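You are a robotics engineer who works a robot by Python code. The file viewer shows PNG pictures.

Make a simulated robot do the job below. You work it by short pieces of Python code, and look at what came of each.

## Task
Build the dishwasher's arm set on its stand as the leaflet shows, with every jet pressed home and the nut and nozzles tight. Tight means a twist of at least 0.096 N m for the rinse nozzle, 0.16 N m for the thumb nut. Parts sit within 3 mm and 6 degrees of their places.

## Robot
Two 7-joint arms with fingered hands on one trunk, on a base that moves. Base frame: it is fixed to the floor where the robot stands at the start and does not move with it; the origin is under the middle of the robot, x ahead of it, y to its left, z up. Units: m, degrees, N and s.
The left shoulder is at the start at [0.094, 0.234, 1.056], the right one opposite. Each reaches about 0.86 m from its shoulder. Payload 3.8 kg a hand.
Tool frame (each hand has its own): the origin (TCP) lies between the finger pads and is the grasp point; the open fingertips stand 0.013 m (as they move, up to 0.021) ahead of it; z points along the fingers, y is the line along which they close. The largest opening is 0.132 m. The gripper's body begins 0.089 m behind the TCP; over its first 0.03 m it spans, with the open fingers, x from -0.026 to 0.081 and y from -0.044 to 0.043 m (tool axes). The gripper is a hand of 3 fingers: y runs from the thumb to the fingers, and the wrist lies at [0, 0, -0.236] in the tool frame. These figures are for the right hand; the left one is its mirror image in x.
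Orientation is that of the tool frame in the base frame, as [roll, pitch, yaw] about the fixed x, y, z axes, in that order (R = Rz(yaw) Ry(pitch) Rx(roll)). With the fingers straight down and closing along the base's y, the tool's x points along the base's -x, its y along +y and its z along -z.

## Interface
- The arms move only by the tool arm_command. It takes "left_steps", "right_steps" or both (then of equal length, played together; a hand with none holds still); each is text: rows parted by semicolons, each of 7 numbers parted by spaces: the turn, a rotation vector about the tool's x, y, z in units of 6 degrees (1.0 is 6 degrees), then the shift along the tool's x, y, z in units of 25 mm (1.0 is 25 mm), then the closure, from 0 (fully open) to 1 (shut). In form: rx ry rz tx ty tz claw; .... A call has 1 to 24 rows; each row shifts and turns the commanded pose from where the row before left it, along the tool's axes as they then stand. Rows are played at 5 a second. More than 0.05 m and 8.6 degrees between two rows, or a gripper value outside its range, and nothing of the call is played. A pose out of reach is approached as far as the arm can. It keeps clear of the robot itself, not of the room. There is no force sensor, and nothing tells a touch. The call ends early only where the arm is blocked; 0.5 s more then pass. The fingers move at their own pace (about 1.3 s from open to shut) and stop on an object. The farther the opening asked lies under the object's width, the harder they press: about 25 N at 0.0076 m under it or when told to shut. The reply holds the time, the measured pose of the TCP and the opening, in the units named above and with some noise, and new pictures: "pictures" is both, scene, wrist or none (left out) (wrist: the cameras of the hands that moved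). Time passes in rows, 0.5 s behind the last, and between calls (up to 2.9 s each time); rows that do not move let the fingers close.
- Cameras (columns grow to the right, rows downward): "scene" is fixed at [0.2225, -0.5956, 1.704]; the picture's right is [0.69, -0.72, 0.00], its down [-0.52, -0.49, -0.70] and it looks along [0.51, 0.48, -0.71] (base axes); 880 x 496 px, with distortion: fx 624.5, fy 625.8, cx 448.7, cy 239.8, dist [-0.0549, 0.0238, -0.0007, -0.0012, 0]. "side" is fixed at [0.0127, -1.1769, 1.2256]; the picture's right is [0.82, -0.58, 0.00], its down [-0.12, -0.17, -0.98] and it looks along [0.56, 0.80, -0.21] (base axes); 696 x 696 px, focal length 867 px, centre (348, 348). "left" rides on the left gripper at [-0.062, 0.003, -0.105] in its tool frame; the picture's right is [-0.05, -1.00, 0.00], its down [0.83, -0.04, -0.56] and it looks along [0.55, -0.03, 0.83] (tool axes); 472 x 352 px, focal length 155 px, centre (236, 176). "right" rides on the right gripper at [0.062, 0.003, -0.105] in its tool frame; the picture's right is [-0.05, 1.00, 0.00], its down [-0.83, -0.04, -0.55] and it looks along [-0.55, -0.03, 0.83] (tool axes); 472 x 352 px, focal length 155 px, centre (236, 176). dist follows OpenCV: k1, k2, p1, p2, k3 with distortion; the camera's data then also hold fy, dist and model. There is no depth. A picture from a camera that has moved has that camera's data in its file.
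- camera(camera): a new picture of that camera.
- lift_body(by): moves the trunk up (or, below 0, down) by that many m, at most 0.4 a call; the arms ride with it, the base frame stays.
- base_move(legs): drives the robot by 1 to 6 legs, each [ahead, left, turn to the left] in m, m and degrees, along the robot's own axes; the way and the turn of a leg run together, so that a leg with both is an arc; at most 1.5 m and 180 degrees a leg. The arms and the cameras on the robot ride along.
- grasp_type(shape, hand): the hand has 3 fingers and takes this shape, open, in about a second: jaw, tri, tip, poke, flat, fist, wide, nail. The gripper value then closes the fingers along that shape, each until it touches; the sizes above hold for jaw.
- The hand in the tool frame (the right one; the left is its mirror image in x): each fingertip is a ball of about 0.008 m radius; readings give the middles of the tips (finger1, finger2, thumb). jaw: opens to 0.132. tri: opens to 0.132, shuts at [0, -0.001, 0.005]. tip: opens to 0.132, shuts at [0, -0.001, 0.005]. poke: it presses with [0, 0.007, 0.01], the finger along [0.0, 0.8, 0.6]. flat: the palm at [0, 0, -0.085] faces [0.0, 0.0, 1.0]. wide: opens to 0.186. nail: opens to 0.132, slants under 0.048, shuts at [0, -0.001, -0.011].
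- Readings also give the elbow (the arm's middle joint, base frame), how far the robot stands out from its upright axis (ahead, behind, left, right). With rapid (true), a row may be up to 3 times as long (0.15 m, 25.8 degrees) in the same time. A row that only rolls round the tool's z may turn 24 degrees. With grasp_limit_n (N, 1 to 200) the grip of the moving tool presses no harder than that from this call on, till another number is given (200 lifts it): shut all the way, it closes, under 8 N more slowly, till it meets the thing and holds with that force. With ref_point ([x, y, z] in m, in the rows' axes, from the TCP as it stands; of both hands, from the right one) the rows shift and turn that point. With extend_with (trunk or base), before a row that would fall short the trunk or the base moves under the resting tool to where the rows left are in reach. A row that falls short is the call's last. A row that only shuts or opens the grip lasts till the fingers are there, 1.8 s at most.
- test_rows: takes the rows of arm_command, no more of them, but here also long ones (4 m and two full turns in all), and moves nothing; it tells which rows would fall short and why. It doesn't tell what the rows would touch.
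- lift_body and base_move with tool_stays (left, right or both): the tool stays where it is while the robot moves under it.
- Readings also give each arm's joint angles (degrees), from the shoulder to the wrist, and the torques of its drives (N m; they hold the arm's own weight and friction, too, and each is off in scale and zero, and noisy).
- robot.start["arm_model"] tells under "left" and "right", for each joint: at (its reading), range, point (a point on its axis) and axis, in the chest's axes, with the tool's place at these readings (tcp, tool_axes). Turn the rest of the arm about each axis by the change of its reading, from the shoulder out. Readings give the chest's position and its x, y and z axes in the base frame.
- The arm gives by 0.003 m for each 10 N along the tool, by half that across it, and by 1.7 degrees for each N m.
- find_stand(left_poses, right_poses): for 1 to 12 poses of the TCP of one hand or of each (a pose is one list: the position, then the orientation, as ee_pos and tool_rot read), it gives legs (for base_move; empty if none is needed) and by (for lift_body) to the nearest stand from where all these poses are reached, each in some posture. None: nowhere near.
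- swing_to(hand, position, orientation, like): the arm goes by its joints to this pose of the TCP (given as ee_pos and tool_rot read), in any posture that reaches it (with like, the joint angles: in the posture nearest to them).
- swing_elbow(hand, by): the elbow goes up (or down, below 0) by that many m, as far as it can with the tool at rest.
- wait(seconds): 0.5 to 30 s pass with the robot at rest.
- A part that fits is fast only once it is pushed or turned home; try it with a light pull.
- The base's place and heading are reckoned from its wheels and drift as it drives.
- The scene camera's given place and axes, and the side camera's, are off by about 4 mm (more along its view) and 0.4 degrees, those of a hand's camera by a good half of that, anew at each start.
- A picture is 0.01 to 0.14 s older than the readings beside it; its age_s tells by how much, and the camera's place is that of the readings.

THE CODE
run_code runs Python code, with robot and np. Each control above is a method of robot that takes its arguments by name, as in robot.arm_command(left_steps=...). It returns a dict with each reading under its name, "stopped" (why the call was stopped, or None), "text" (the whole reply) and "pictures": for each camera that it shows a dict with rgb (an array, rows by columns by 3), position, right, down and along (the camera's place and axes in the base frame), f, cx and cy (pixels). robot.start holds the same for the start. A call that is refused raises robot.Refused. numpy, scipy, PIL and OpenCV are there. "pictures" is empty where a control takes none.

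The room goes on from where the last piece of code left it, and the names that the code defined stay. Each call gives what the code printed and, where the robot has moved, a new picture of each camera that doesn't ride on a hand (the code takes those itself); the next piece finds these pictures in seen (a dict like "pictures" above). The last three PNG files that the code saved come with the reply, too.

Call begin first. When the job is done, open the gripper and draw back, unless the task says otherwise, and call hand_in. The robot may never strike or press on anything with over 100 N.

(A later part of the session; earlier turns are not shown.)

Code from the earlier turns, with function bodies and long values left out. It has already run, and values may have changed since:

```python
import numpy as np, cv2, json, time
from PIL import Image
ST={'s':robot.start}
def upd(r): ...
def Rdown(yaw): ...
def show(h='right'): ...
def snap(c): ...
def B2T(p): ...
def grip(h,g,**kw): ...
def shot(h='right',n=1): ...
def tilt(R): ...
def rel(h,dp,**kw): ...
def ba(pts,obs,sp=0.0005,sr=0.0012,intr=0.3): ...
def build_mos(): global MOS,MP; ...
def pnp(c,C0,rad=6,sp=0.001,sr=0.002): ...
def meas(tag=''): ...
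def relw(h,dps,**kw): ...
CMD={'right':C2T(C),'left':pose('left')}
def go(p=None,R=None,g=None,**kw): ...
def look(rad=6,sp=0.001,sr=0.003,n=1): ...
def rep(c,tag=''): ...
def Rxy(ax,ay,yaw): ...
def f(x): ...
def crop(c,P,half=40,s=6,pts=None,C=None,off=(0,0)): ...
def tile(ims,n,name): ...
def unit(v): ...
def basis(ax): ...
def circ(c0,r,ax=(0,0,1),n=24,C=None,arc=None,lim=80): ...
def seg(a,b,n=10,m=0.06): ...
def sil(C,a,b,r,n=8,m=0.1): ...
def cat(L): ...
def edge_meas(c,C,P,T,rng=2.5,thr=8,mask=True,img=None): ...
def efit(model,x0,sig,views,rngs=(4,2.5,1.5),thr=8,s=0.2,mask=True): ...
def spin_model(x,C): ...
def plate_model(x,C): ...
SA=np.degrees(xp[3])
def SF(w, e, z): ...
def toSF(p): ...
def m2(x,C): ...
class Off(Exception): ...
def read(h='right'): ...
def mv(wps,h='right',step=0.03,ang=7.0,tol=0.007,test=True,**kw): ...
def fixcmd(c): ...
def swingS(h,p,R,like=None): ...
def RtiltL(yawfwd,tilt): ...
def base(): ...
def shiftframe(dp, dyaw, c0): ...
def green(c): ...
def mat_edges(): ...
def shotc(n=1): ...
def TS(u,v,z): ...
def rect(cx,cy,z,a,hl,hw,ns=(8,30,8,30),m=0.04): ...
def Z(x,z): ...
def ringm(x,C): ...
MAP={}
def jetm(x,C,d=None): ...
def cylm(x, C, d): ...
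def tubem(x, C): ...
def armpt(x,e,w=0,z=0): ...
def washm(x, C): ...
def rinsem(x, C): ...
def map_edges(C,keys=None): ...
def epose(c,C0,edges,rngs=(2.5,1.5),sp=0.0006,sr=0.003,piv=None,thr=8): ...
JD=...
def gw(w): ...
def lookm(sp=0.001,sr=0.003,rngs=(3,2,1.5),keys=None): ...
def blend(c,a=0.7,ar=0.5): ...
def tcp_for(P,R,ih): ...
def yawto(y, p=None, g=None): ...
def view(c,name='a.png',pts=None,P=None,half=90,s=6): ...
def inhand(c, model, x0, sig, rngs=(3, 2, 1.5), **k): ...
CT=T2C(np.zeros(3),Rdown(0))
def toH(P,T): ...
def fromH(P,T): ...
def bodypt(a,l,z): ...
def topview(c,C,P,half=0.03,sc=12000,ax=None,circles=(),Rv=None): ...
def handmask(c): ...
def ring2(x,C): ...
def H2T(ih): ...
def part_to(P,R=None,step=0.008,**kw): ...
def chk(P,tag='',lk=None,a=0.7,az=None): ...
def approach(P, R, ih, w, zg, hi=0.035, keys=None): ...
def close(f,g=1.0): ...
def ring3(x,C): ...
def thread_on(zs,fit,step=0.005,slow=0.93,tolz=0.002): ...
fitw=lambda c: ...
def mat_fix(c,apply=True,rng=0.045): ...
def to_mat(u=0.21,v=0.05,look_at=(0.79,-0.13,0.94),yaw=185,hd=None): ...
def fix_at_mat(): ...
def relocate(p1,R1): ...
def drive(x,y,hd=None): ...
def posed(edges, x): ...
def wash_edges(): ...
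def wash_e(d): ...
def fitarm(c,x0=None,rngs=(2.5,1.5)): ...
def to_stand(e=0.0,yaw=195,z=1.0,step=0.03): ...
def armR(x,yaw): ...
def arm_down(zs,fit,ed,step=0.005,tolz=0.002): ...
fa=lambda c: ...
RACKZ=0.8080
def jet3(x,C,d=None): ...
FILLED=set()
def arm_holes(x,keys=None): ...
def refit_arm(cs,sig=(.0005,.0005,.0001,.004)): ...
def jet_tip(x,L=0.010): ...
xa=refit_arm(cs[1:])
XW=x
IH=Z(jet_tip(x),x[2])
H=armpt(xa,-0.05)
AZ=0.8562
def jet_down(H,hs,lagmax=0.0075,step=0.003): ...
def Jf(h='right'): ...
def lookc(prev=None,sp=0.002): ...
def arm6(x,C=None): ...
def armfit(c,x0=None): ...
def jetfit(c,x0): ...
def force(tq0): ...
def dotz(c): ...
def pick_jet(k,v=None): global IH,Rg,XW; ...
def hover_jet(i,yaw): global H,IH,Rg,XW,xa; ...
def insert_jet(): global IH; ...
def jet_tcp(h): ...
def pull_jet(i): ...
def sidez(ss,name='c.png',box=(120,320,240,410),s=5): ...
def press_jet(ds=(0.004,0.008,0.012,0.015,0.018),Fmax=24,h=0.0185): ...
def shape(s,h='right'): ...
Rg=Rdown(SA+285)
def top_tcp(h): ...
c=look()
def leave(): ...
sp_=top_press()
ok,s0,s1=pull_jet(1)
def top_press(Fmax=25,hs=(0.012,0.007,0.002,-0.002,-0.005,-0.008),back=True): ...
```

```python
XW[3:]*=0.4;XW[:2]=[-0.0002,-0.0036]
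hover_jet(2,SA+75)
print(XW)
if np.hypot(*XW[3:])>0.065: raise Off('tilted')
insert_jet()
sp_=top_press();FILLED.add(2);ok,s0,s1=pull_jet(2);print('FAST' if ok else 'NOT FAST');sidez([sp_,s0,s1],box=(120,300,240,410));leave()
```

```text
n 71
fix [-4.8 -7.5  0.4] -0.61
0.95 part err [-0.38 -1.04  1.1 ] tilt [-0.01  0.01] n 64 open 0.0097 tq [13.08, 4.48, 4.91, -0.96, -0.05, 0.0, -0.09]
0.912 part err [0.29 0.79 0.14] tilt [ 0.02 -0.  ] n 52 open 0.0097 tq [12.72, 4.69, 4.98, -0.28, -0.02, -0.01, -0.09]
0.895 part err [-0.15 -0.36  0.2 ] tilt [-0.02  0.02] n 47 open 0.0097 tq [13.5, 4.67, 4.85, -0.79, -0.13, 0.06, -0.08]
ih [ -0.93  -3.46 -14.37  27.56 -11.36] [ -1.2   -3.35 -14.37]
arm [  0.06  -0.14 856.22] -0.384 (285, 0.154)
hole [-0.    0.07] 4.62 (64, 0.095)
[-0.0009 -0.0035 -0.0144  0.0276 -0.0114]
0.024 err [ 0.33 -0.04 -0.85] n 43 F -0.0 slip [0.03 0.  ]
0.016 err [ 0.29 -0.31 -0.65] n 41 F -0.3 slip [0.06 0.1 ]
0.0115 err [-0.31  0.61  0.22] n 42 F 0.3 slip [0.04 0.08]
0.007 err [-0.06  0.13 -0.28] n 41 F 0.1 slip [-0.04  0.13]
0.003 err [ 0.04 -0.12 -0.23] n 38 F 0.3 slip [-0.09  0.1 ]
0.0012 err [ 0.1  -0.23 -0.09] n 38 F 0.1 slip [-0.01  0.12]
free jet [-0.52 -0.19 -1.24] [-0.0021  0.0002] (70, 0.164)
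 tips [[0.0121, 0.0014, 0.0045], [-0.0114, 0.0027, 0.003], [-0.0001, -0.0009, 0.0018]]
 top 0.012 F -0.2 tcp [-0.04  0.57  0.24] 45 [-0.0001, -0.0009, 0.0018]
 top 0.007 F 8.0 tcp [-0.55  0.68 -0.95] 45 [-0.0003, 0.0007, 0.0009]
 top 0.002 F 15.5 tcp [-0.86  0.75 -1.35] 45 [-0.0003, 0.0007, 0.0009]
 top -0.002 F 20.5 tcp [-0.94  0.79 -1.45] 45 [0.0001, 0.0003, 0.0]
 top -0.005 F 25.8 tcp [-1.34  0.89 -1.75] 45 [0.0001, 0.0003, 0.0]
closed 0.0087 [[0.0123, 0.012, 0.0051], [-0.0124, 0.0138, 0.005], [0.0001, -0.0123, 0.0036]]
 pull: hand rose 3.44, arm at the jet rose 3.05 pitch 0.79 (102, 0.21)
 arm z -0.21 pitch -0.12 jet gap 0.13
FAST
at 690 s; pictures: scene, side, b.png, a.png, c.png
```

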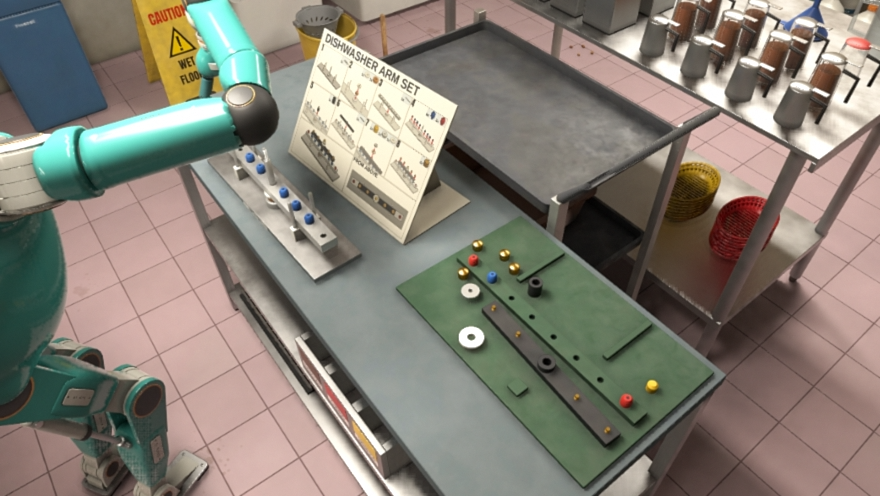

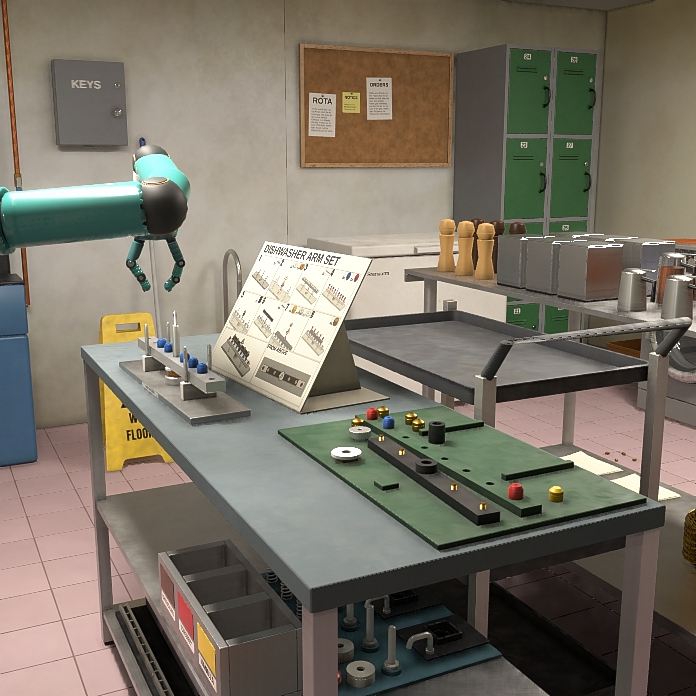

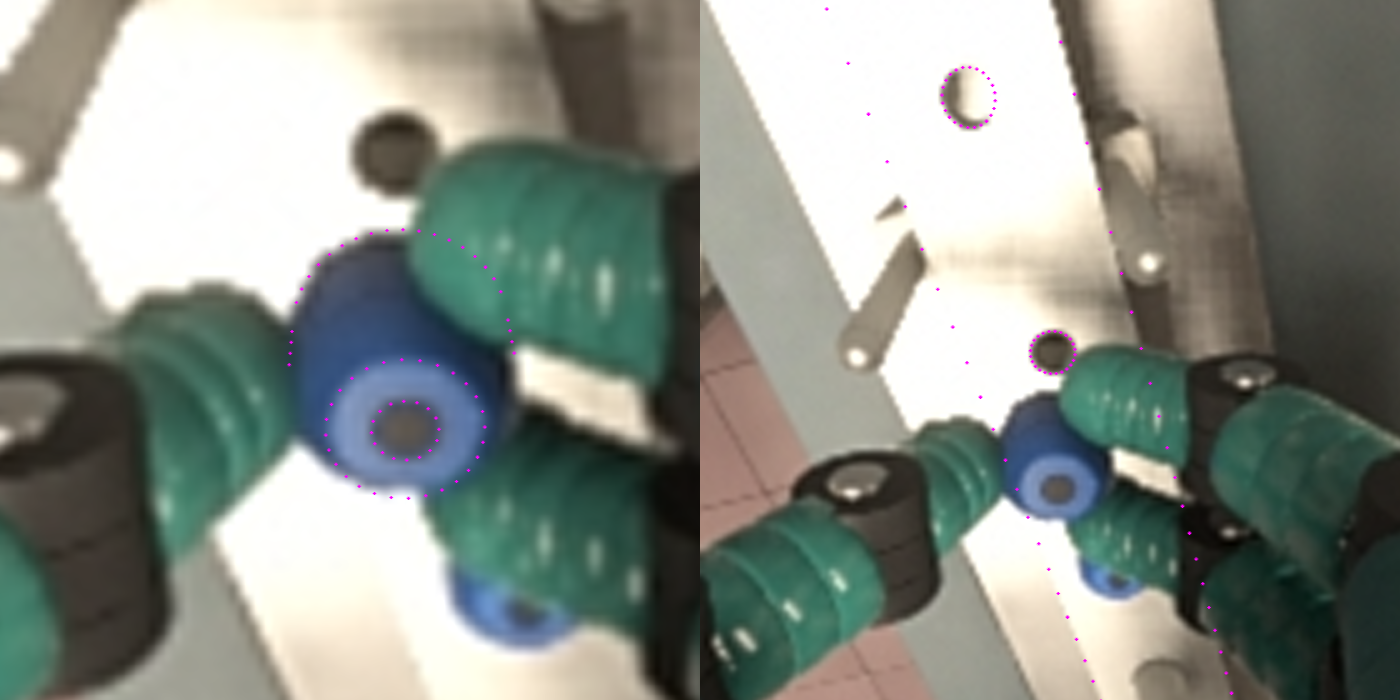

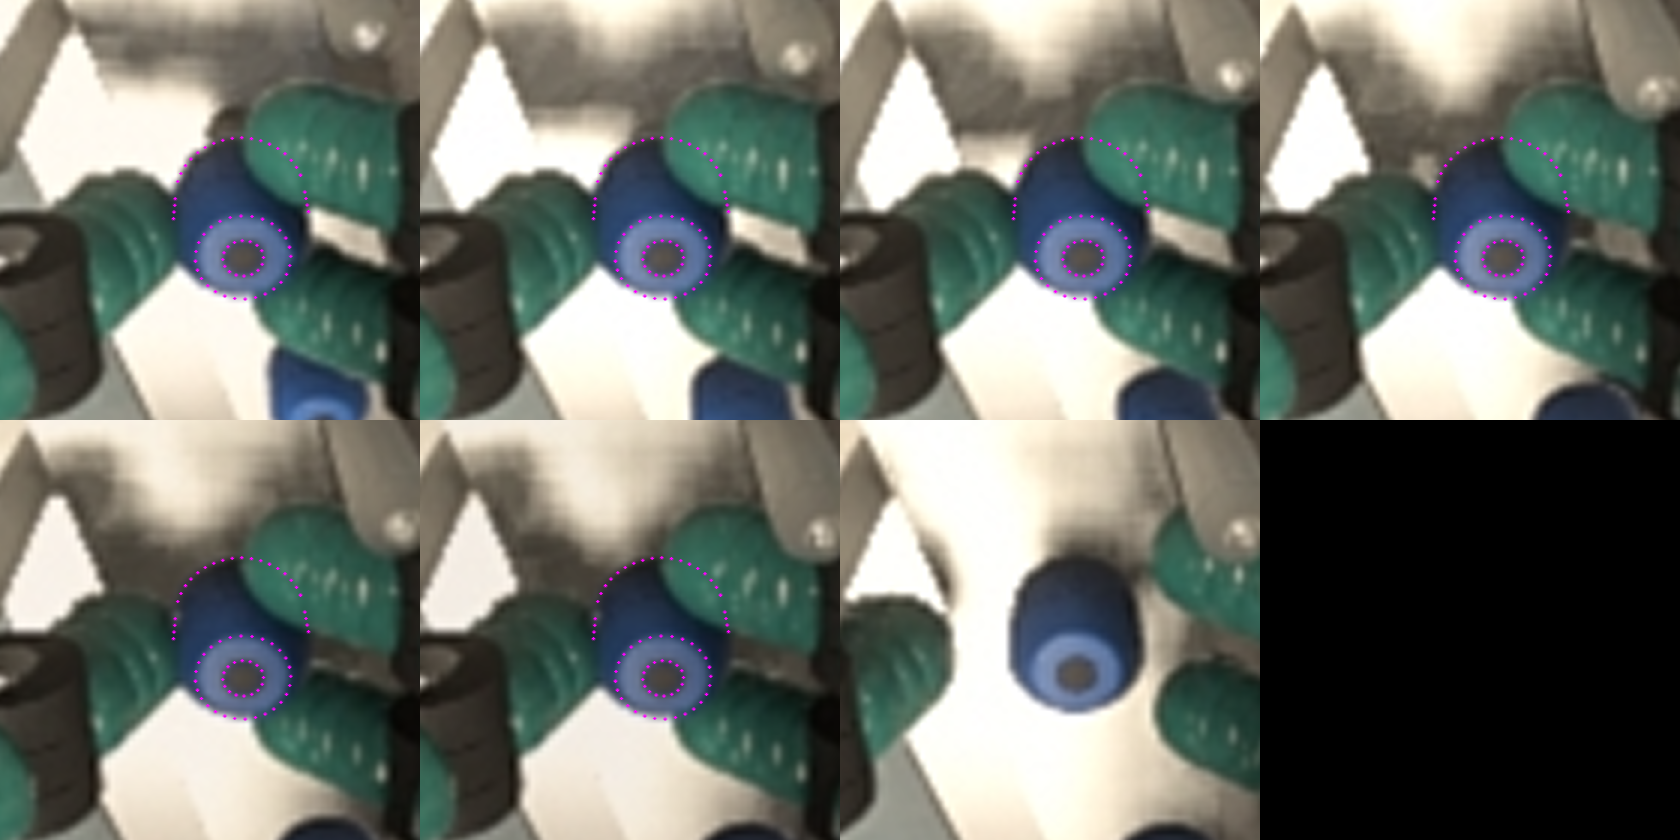

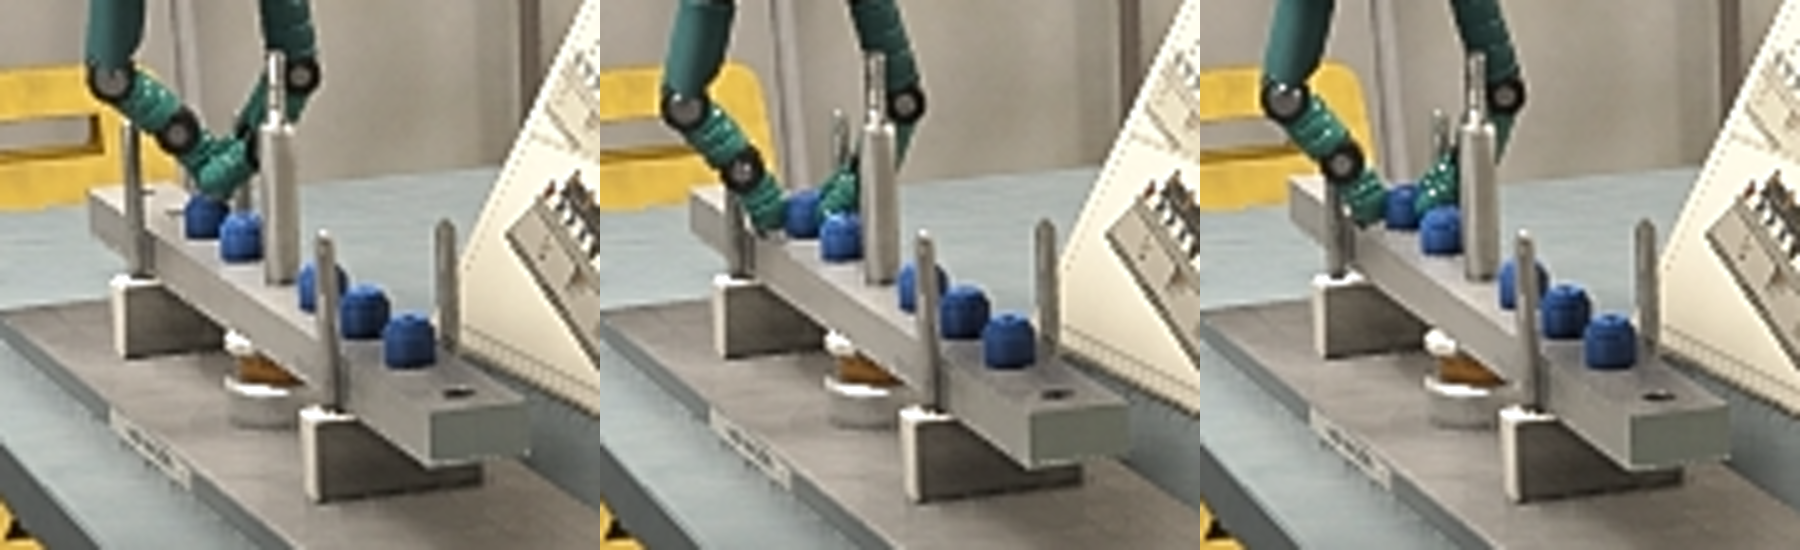

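```python
def pick_jet(k,v=None):
    global IH,XW,Rg
    b=MAP[k][1];to_mat(0.21,B2T(b)[1]*0.5+0.13 if v is None else v)
    Rg=Rdown(172);c,Tg=approach(b,Rg,(0,0.003,0),0.032,RACKZ+0.0147)
    go(Tg,step=0.004);c=lookm();rep(c)
    e=c['T'][0]-Tg
    if np.linalg.norm(e[:2])>0.002 or abs(e[2])>0.002: raise Off('not on the jet')
    del MAP[k];close(15);c=lookm();h0=toH(Z(b,RACKZ),c['T'])
    x,sd,q=inhand(c,jet3,np.r_[h0,0,0],[.003,.003,.0003,.01,.01]);print('ih',(x*1000).round(2),q)
    go(CMD['right'][0]+[0,0,0.012],step=0.003);go(CMD['right'][0]+[0,0,0.03],step=0.01);c=lookm()
    x,sd,q=inhand(c,jet3,np.r_[x[:3],0,0],[.003,.003,.0003,.01,.01]);print('ih',(x*1000).round(2),q,c['open']);XW=x;IH=Z(jet_tip(x),x[2])
    if q[0]<35 or q[1]>0.3 or np.hypot(x[3],x[4])>0.08: Image.fromarray(crop(c,(0,0,-0.004),30,12,jet3(x,CT)[0],C=CT)).save('a.png');raise Off('jet not held well')
pick_jet('j2');hover_jet(3,SA+105)
if np.hypot(*XW[3:])>0.065: raise Off('tilted')
insert_jet()
sp_=top_press();FILLED.add(3);ok,s0,s1=pull_jet(3);print('FAST' if ok else 'NOT FAST');sidez([sp_,s0,s1],box=(120,300,240,410));leave()
```

```text
matfix 6.0 6.0 score 474 next 263
(367, 0.129)
fix [ 0.  -1.4 -0.9] 0.24
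 [ 835.6  -133.25  857.53] [ -1.3    0.14 172.15] n (247, 0.266) cam-cmd [ 1.6   0.03 -0.17] [0.15 1.3  0.15]
 [ 833.54 -133.45  839.24] [ -0.41   0.16 172.2 ] n (230, 0.29) cam-cmd [-0.46 -0.17  0.54] [0.16 0.41 0.2 ]
 [ 834.07 -133.69  823.63] [ -0.24   0.19 172.12] n (231, 0.319) cam-cmd [ 0.08 -0.4   0.93] [0.14 0.12 0.06]
closed 0.01 [[0.0118, 0.0126, 0.004], [-0.0117, 0.0126, 0.005], [0.0, -0.0105, 0.0028]]
ih [  0.9   -4.42 -14.1   -4.9  -23.7 ] (53, 0.132)
ih [  0.92  -4.59 -13.86   4.06 -18.09] (53, 0.14) 0.01
n 75
fix [-2.7 -2.2 -2.6] -0.24
0.95 part err [-0.26 -1.27  1.15] tilt [ 0.24 -0.32] n 23 open 0.0096 tq [13.5, 3.84, 4.9, -0.67, -0.08, -0.01, -0.1]
0.912 part err [-0.32 -0.91 -0.18] tilt [ 0.18 -0.36] n 21 open 0.0096 tq [13.6, 4.42, 4.97, -0.18, -0.08, -0.01, -0.09]
0.895 part err [ 0.03 -0.55  0.23] tilt [ 0.15 -0.32] n 18 open 0.0096 tq [13.33, 4.66, 5.06, -0.34, -0.11, 0.0, -0.13]
ih [  0.59  -4.39 -13.84  24.96 -24.89] [  0.34  -4.14 -13.84]
arm [  0.17  -0.56 856.22] -0.25 (252, 0.153)
hole [-0.03  0.05] 4.8 (64, 0.109)
0.024 err [0.48 0.9  1.28] n 17 F -0.0 slip [0.05 0.33]
0.016 err [0.84 0.44 0.45] n 16 F -0.7 slip [0.06 0.32]
0.0115 err [-0.56 -0.03  0.2 ] n 14 F -0.8 slip [0.04 0.33]
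0.007 err [-0.59  0.03  0.1 ] n 12 F -0.5 slip [-0.05  0.3 ]
0.003 err [-0.83  0.04  0.37] n 13 F -0.5 slip [-0.05  0.31]
0.0012 err [-0.55  0.22  0.68] n 12 F -0.7 slip [0.06 0.39]
free jet [-1.17  0.03 -0.27] [0.0006 0.0126] (69, 0.118)
 tips [[0.0122, 0.0005, 0.0035], [-0.0116, 0.0019, 0.0043], [-0.0003, -0.0013, 0.002]]
 top 0.012 F -0.1 tcp [-0.04 -0.21  0.93] 14 [-0.0003, -0.0013, 0.002]
 top 0.007 F 7.6 tcp [-0.64 -0.59  0.26] 15 [0.0, -0.0013, 0.0006]
 top 0.002 F 16.3 tcp [-0.84 -0.57 -0.19] 15 [-0.0001, 0.0004, 0.0013]
 top -0.002 F 21.9 tcp [-1.61 -0.07 -0.8 ] 15 [0.0, 0.0006, 0.0004]
 top -0.005 F 26.0 tcp [-1.59  0.15 -1.02] 15 [0.0, 0.0006, 0.0004]
closed 0.0108 [[0.0123, 0.012, 0.0052], [-0.0117, 0.0127, 0.0045], [-0.0005, -0.0132, 0.0044]]
 pull: hand rose 3.51, arm at the jet rose 3.05 pitch 0.86 (95, 0.169)
 arm z 0.71 pitch -0.43 jet gap -0.16
FAST
at 768 s; pictures: scene, side, b.png, a.png, c.png
```

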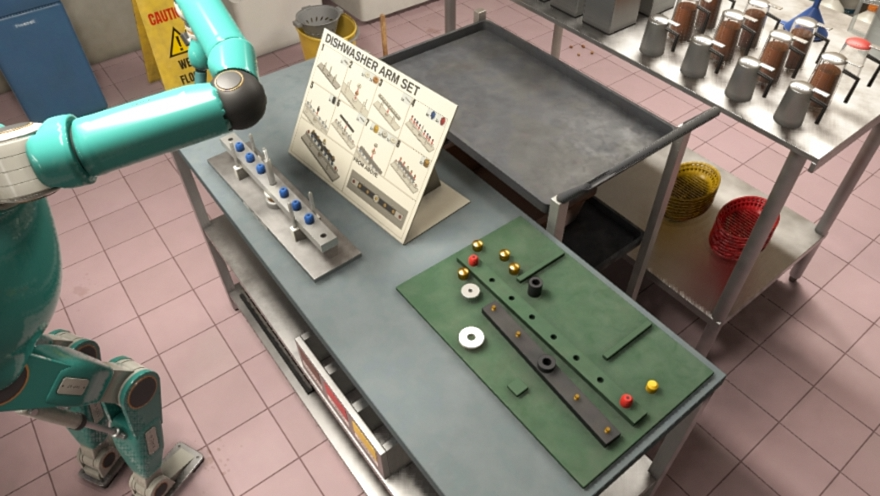

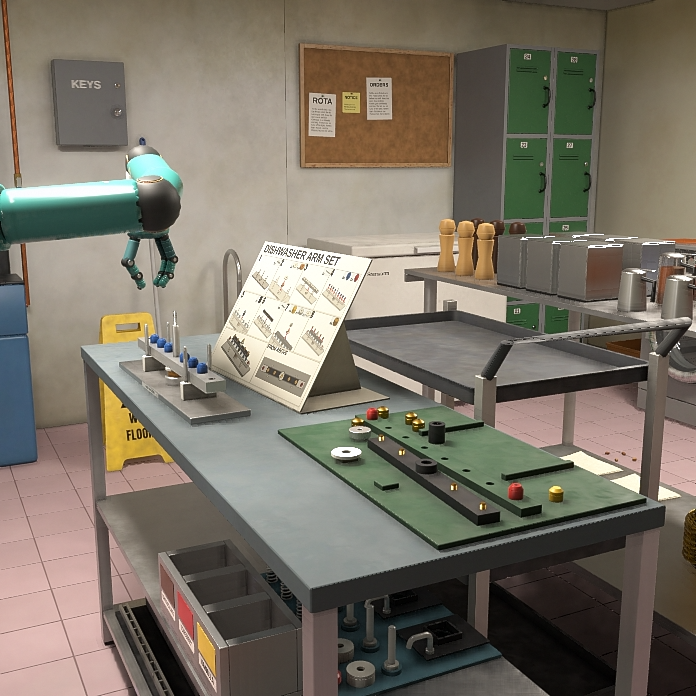

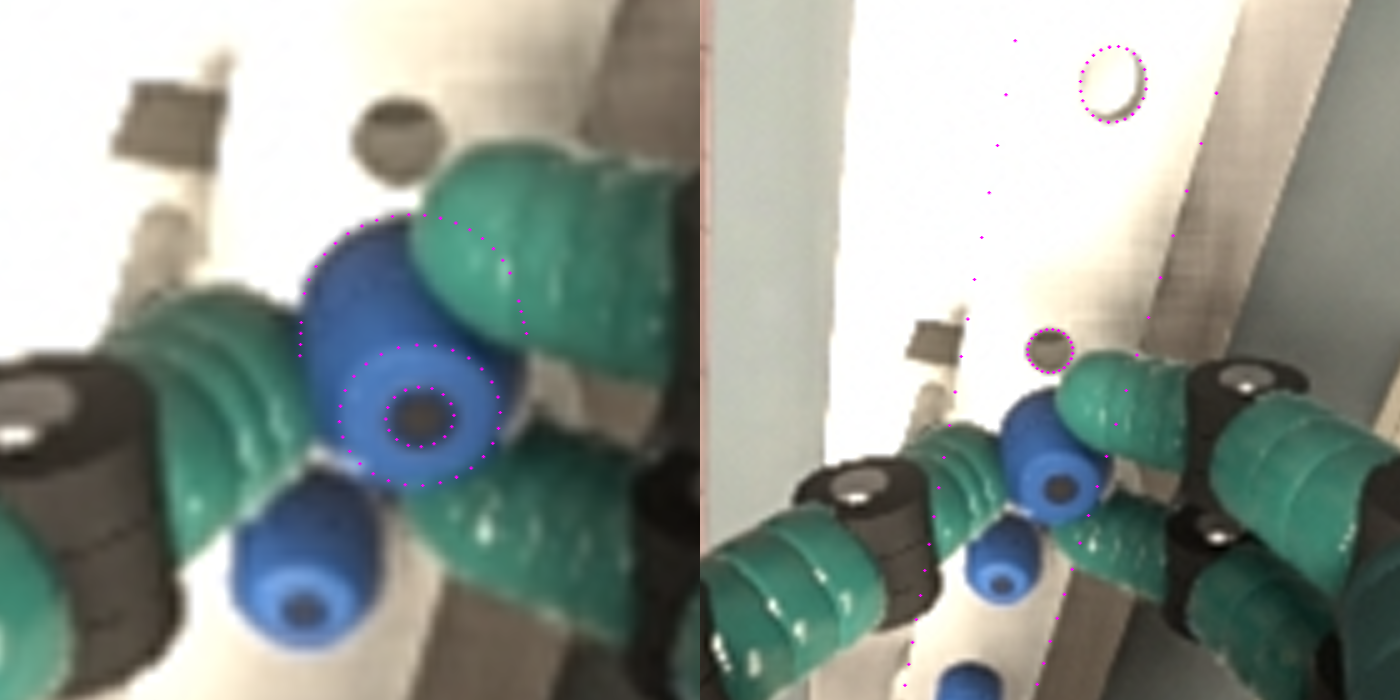

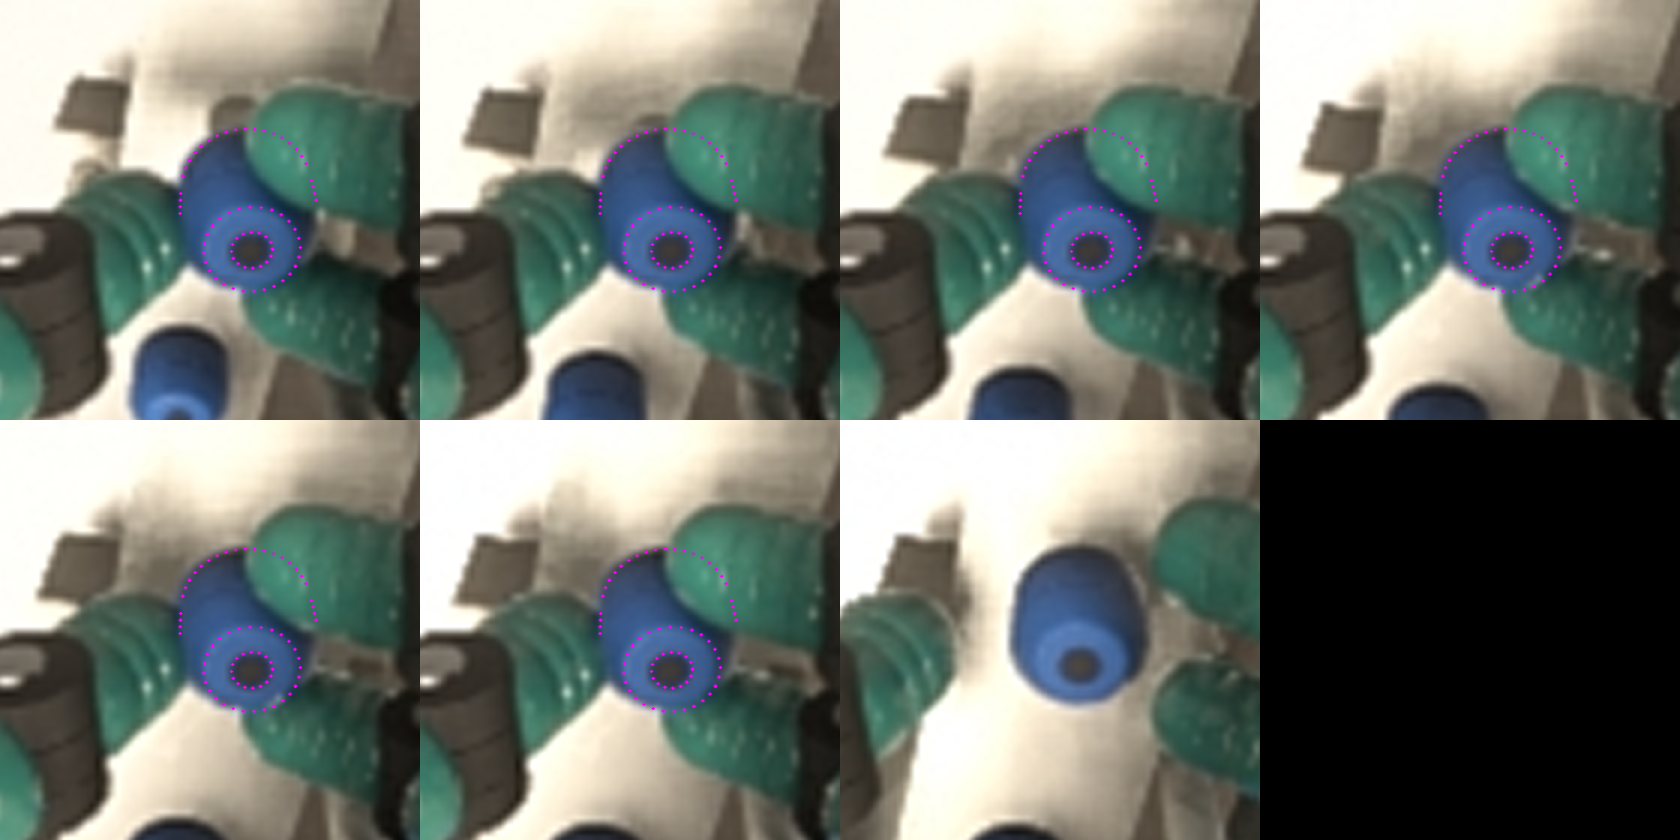

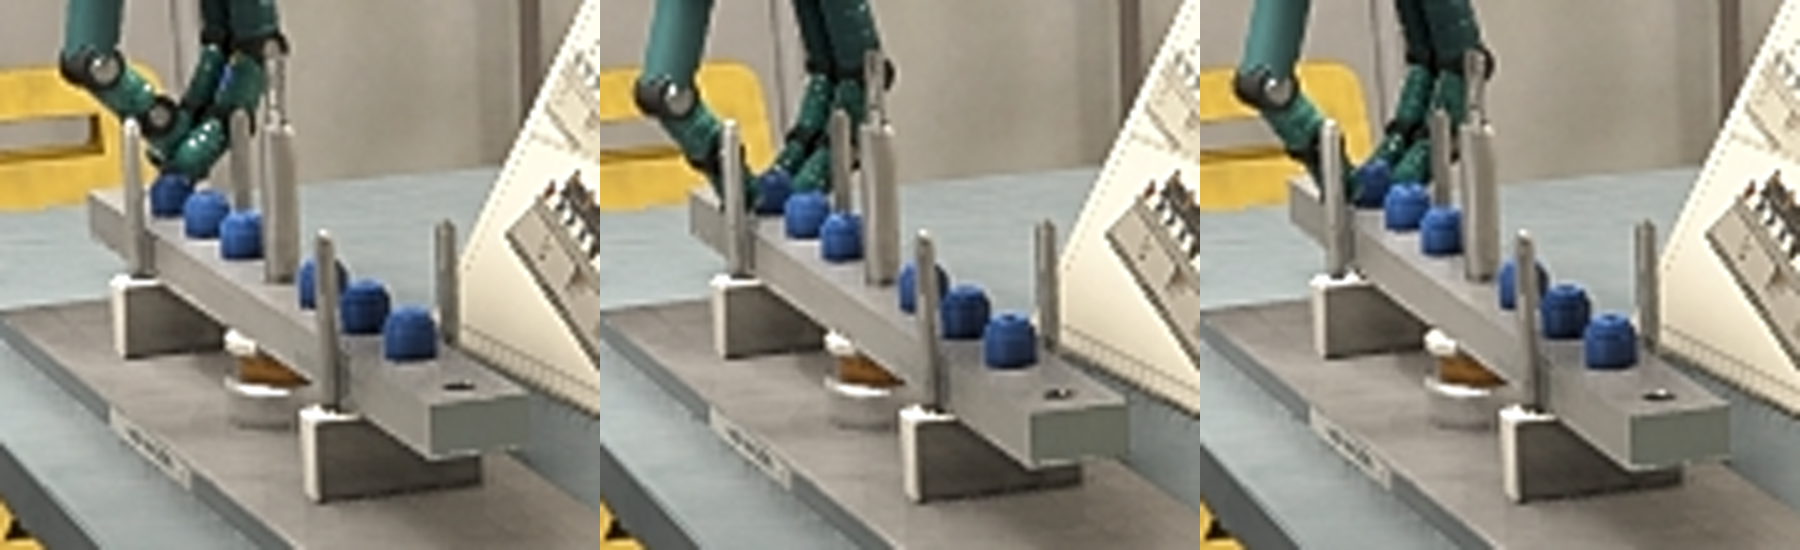

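```python
pick_jet('j1');hover_jet(4,SA+80)
if np.hypot(*XW[3:])>0.065: raise Off('tilted')
insert_jet();FILLED.add(4);leave()
```

```text
matfix 6.0 0.0 score 402 next 271
(363, 0.153)
fix [-0.9  1.8  2.9] -0.41
 [842.14 -78.19 856.06] [ -0.26  -0.1  172.09] n (219, 0.196) cam-cmd [-0.09  0.51 -1.64] [-0.1   0.26  0.09]
 [842.68 -78.63 839.2 ] [ -0.76   0.43 172.07] n (206, 0.334) cam-cmd [0.44 0.07 0.5 ] [0.43 0.76 0.07]
 [842.17 -78.48 823.16] [ -1.17   0.29 172.08] n (201, 0.324) cam-cmd [-0.07  0.22  0.46] [0.17 0.94 0.06]
closed 0.0103 [[0.0115, 0.0127, 0.0046], [-0.0122, 0.0129, 0.0051], [0.0001, -0.0132, 0.0041]]
ih [ -0.27  -3.03 -15.09   6.94 -23.09] (55, 0.132)
ih [ -0.1   -3.47 -14.77   8.68  -0.83] (53, 0.183) 0.0103
n 68
fix [-5.4 -1.8 -0.2] -0.23
0.95 part err [-0.44 -0.26  0.49] tilt [ 0.19 -0.12] n 36 open 0.0104 tq [14.12, 4.19, 5.01, -0.63, -0.09, 0.0, -0.09]
0.912 part err [ 0.05  0.23 -0.03] tilt [ 0.19 -0.1 ] n 27 open 0.0104 tq [14.53, 4.01, 5.01, -0.75, -0.05, 0.03, -0.16]
0.895 part err [0.56 0.22 0.44] tilt [ 0.26 -0.1 ] n 28 open 0.0104 tq [14.23, 3.92, 4.99, -0.38, -0.09, -0.01, -0.17]
ih [ -0.6   -3.18 -14.97   7.23  -0.99] [ -0.67  -3.17 -14.97]
arm [  0.28  -0.25 856.21] -0.272 (257, 0.199)
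hole [0.05 0.14] 5.66 (63, 0.114)
0.024 err [-0.1  -0.29 -0.3 ] n 28 F -0.0 slip [0.05 0.05]
0.016 err [-0.16 -0.29  0.33] n 23 F 0.8 slip [0.05 0.05]
0.0115 err [-0.35 -0.39 -0.2 ] n 21 F 0.5 slip [0.05 0.06]
0.007 err [0.07 0.22 0.78] n 20 F 1.0 slip [0.02 0.09]
0.003 err [-0.05 -0.   -0.35] n 20 F 0.7 slip [0.05 0.08]
0.0012 err [-0.07 -0.09  0.33] n 20 F 0.6 slip [0.06 0.09]
free jet [-0.6  -0.03 -1.16] [-0.0024 -0.0052] (70, 0.172)
at 817 s; pictures: scene, side, b.png, a.png
```

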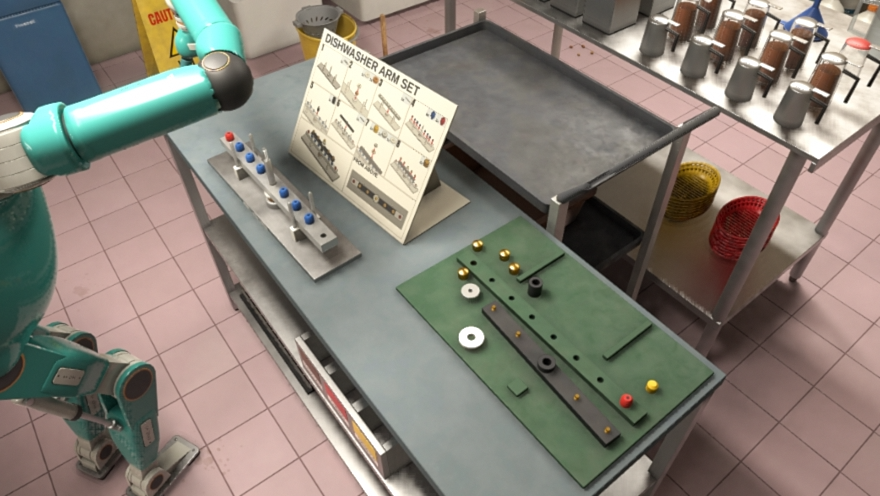

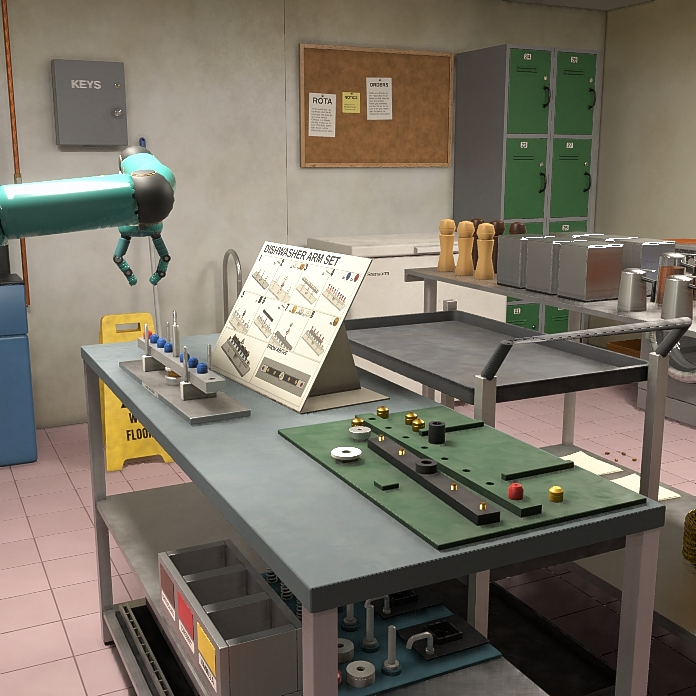

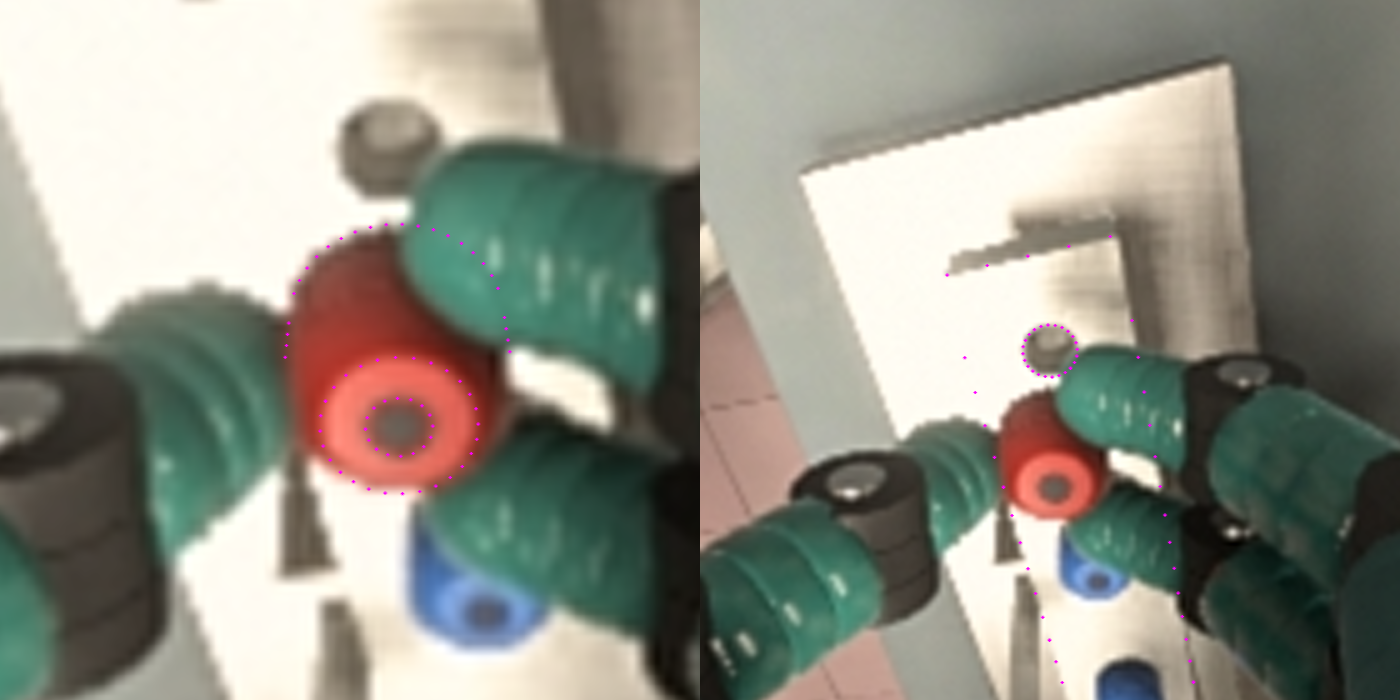

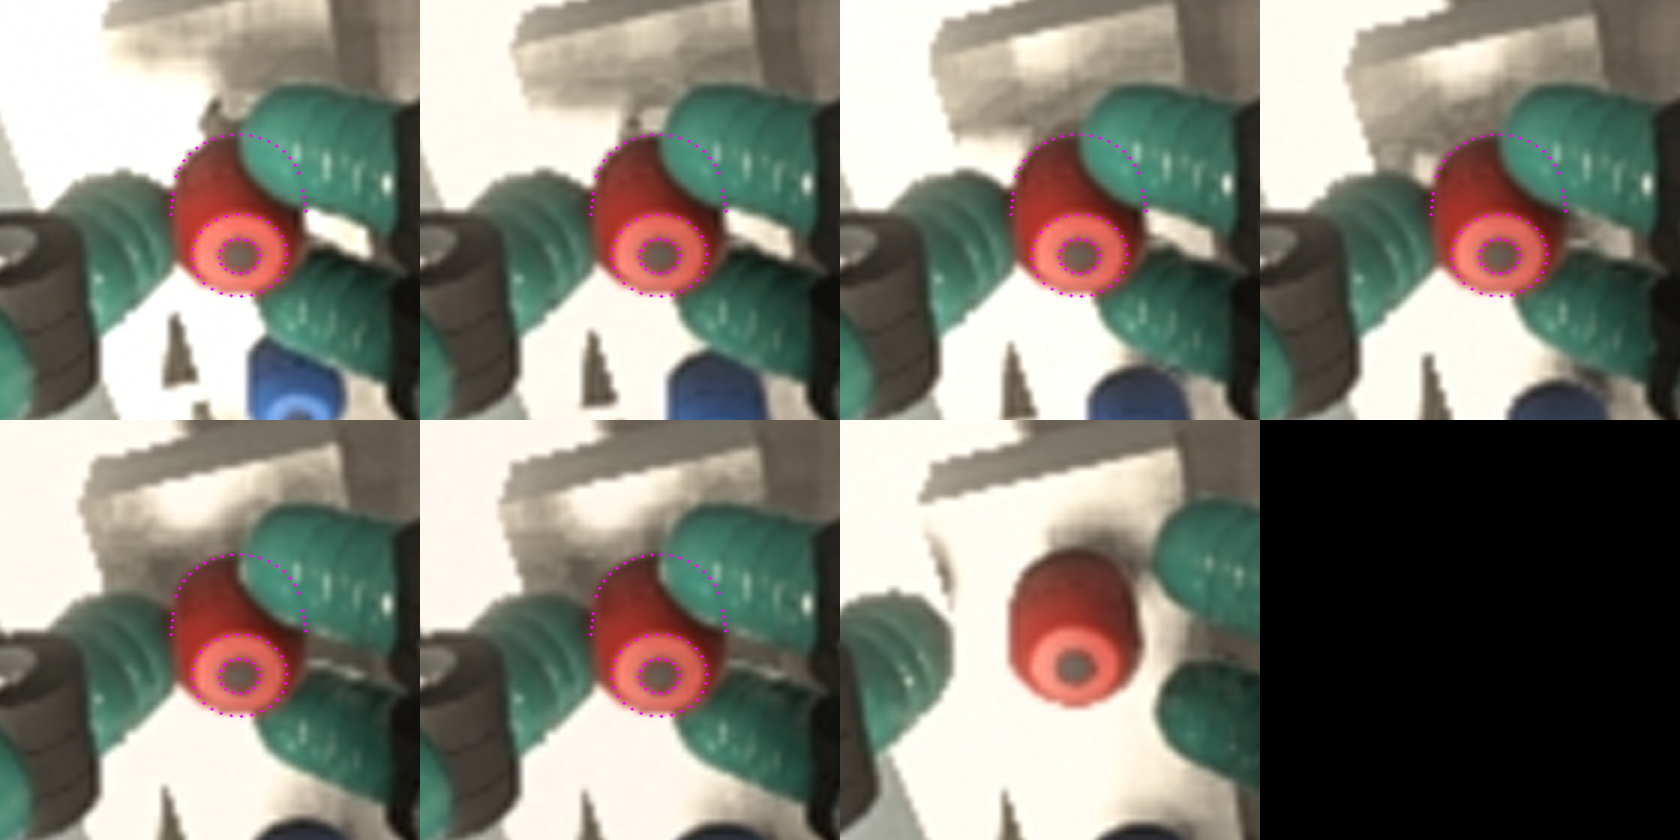

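```python
import inspect
show()
print(FILLED, xa, H, AZ)
```

```text
right [0.6889, 0.5876, 0.9855] [179.8, 0.0, 77.0] open 0.0258 q [98.3, 65.8, -58.6, 100.5, -84.1, 100.5, -86.7] elb [0.6122, 0.3055, 1.165]
{1, 2, 3, 4, -2, -3, -1} [ 0.689   0.3517  0.8562 -0.118 ] [0.7126 0.5504 0.8562] 0.8562
at 817 s; pictures: none, as the robot has not moved
```

```python
pick_jet('j8');show()
c=look(24,0.01,0.01) if 0 else shot()
Image.fromarray(crop(c,(0,0,-0.004),30,12,jet3(XW,CT)[0],C=CT)).save('a.png')
```

```text
matfix 3.0 1.5 score 452 next 247
(358, 0.128)
fix [ 0.1 -0.1 -1.9] -0.07
 [ 784.81 -458.91  858.38] [ -0.55  -0.46 171.89] n (167, 0.222) cam-cmd [0.81 0.75 0.68] [-0.46  0.55 -0.11]
 [ 783.75 -459.78  838.7 ] [ -0.22   0.   171.91] n (168, 0.231) cam-cmd [-0.25 -0.12 -0.  ] [ 0.    0.22 -0.09]
 [ 784.23 -459.1   823.74] [ -0.45  -0.14 171.91] n (153, 0.262) cam-cmd [0.22 0.56 1.04] [-0.14  0.38 -0.06]
closed 0.0103 [[0.012, 0.0106, 0.0051], [-0.0126, 0.0146, 0.0051], [0.0005, -0.0117, 0.0031]]
ih [ -1.23  -3.17 -14.97  -6.94 -15.81] (51, 0.128)
ih [ -1.13  -3.33 -14.71  -3.36  -8.96] (51, 0.117) 0.0103
right [0.8299, -0.4014, 0.8659] [179.5, 0.5, 175.9] open 0.0103 q [71.4, 106.7, -70.5, 91.3, -73.5, 68.9, 119.3] elb [0.5605, -0.4975, 1.1941]
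at 841 s; pictures: scene, side, a.png
```

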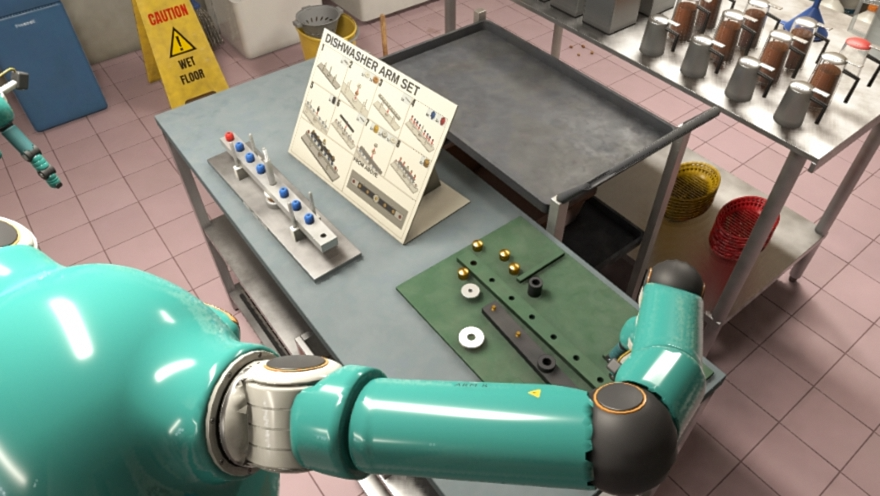

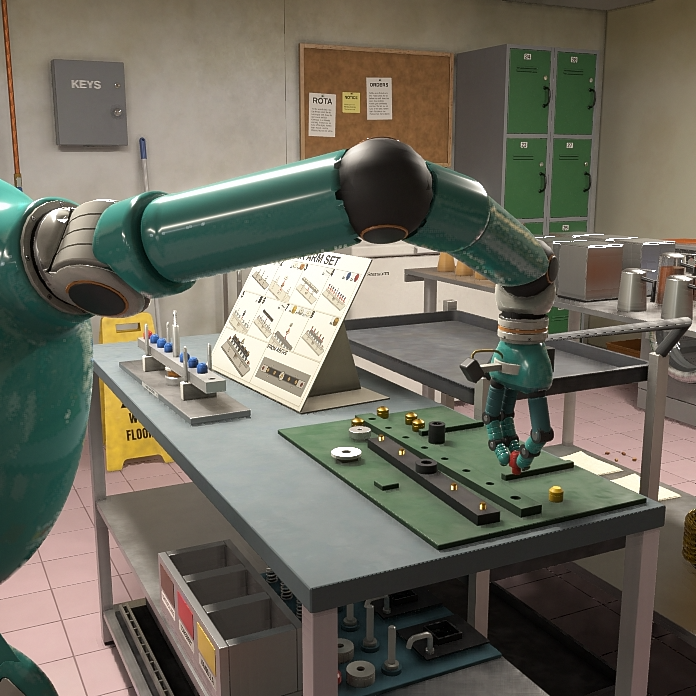

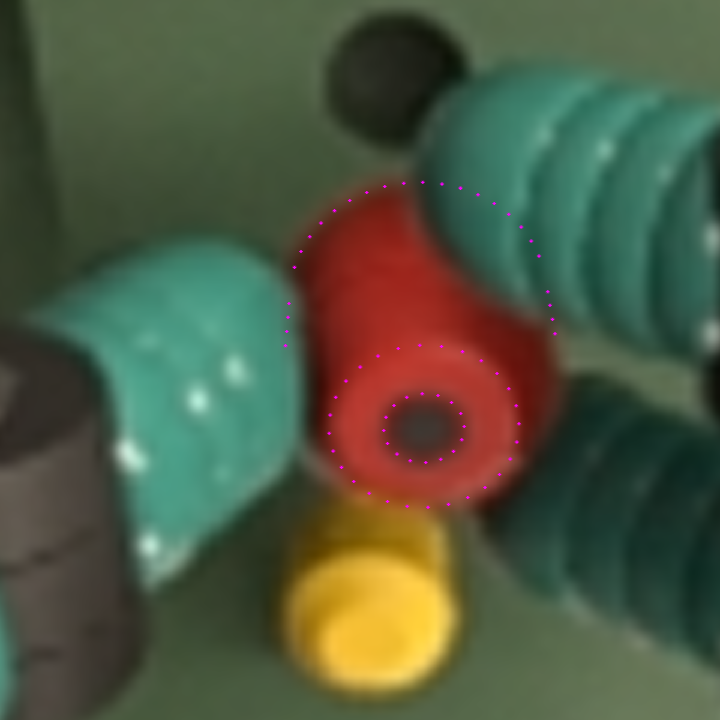

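```python
hover_jet(-4,SA+255);show()
```

```text
n 52
fix [-2.  -1.7  0.8] -0.0
0.95 part err [ 0.65 -0.34  0.03] tilt [0.15 0.23] n 53 open 0.0093 tq [8.94, 5.93, 4.73, -1.49, -0.07, 0.0, -0.12]
0.912 part err [0.51 0.03 0.34] tilt [0.19 0.26] n 42 open 0.0093 tq [9.23, 6.34, 5.0, -1.36, 0.04, 0.08, -0.08]
0.895 part err [ 0.57 -0.13  0.93] tilt [0.14 0.24] n 35 open 0.0093 tq [8.6, 5.77, 4.64, -1.17, -0.14, 0.0, -0.14]
ih [ -1.63  -2.58 -14.69  17.19  -8.5 ] [ -1.8   -2.49 -14.69]
arm [  0.21  -0.65 856.21] -0.221 (213, 0.138)
hole [-0.04 -0.18] 5.67 (57, 0.053)
right [0.6726, 0.19, 0.9104] [-179.9, 0.4, -107.6] open 0.0093 q [75.8, 93.6, -52.8, 114.0, -83.3, 85.5, 81.7] elb [0.5179, -0.0663, 1.1644]
at 853 s; pictures: scene, side, b.png
```

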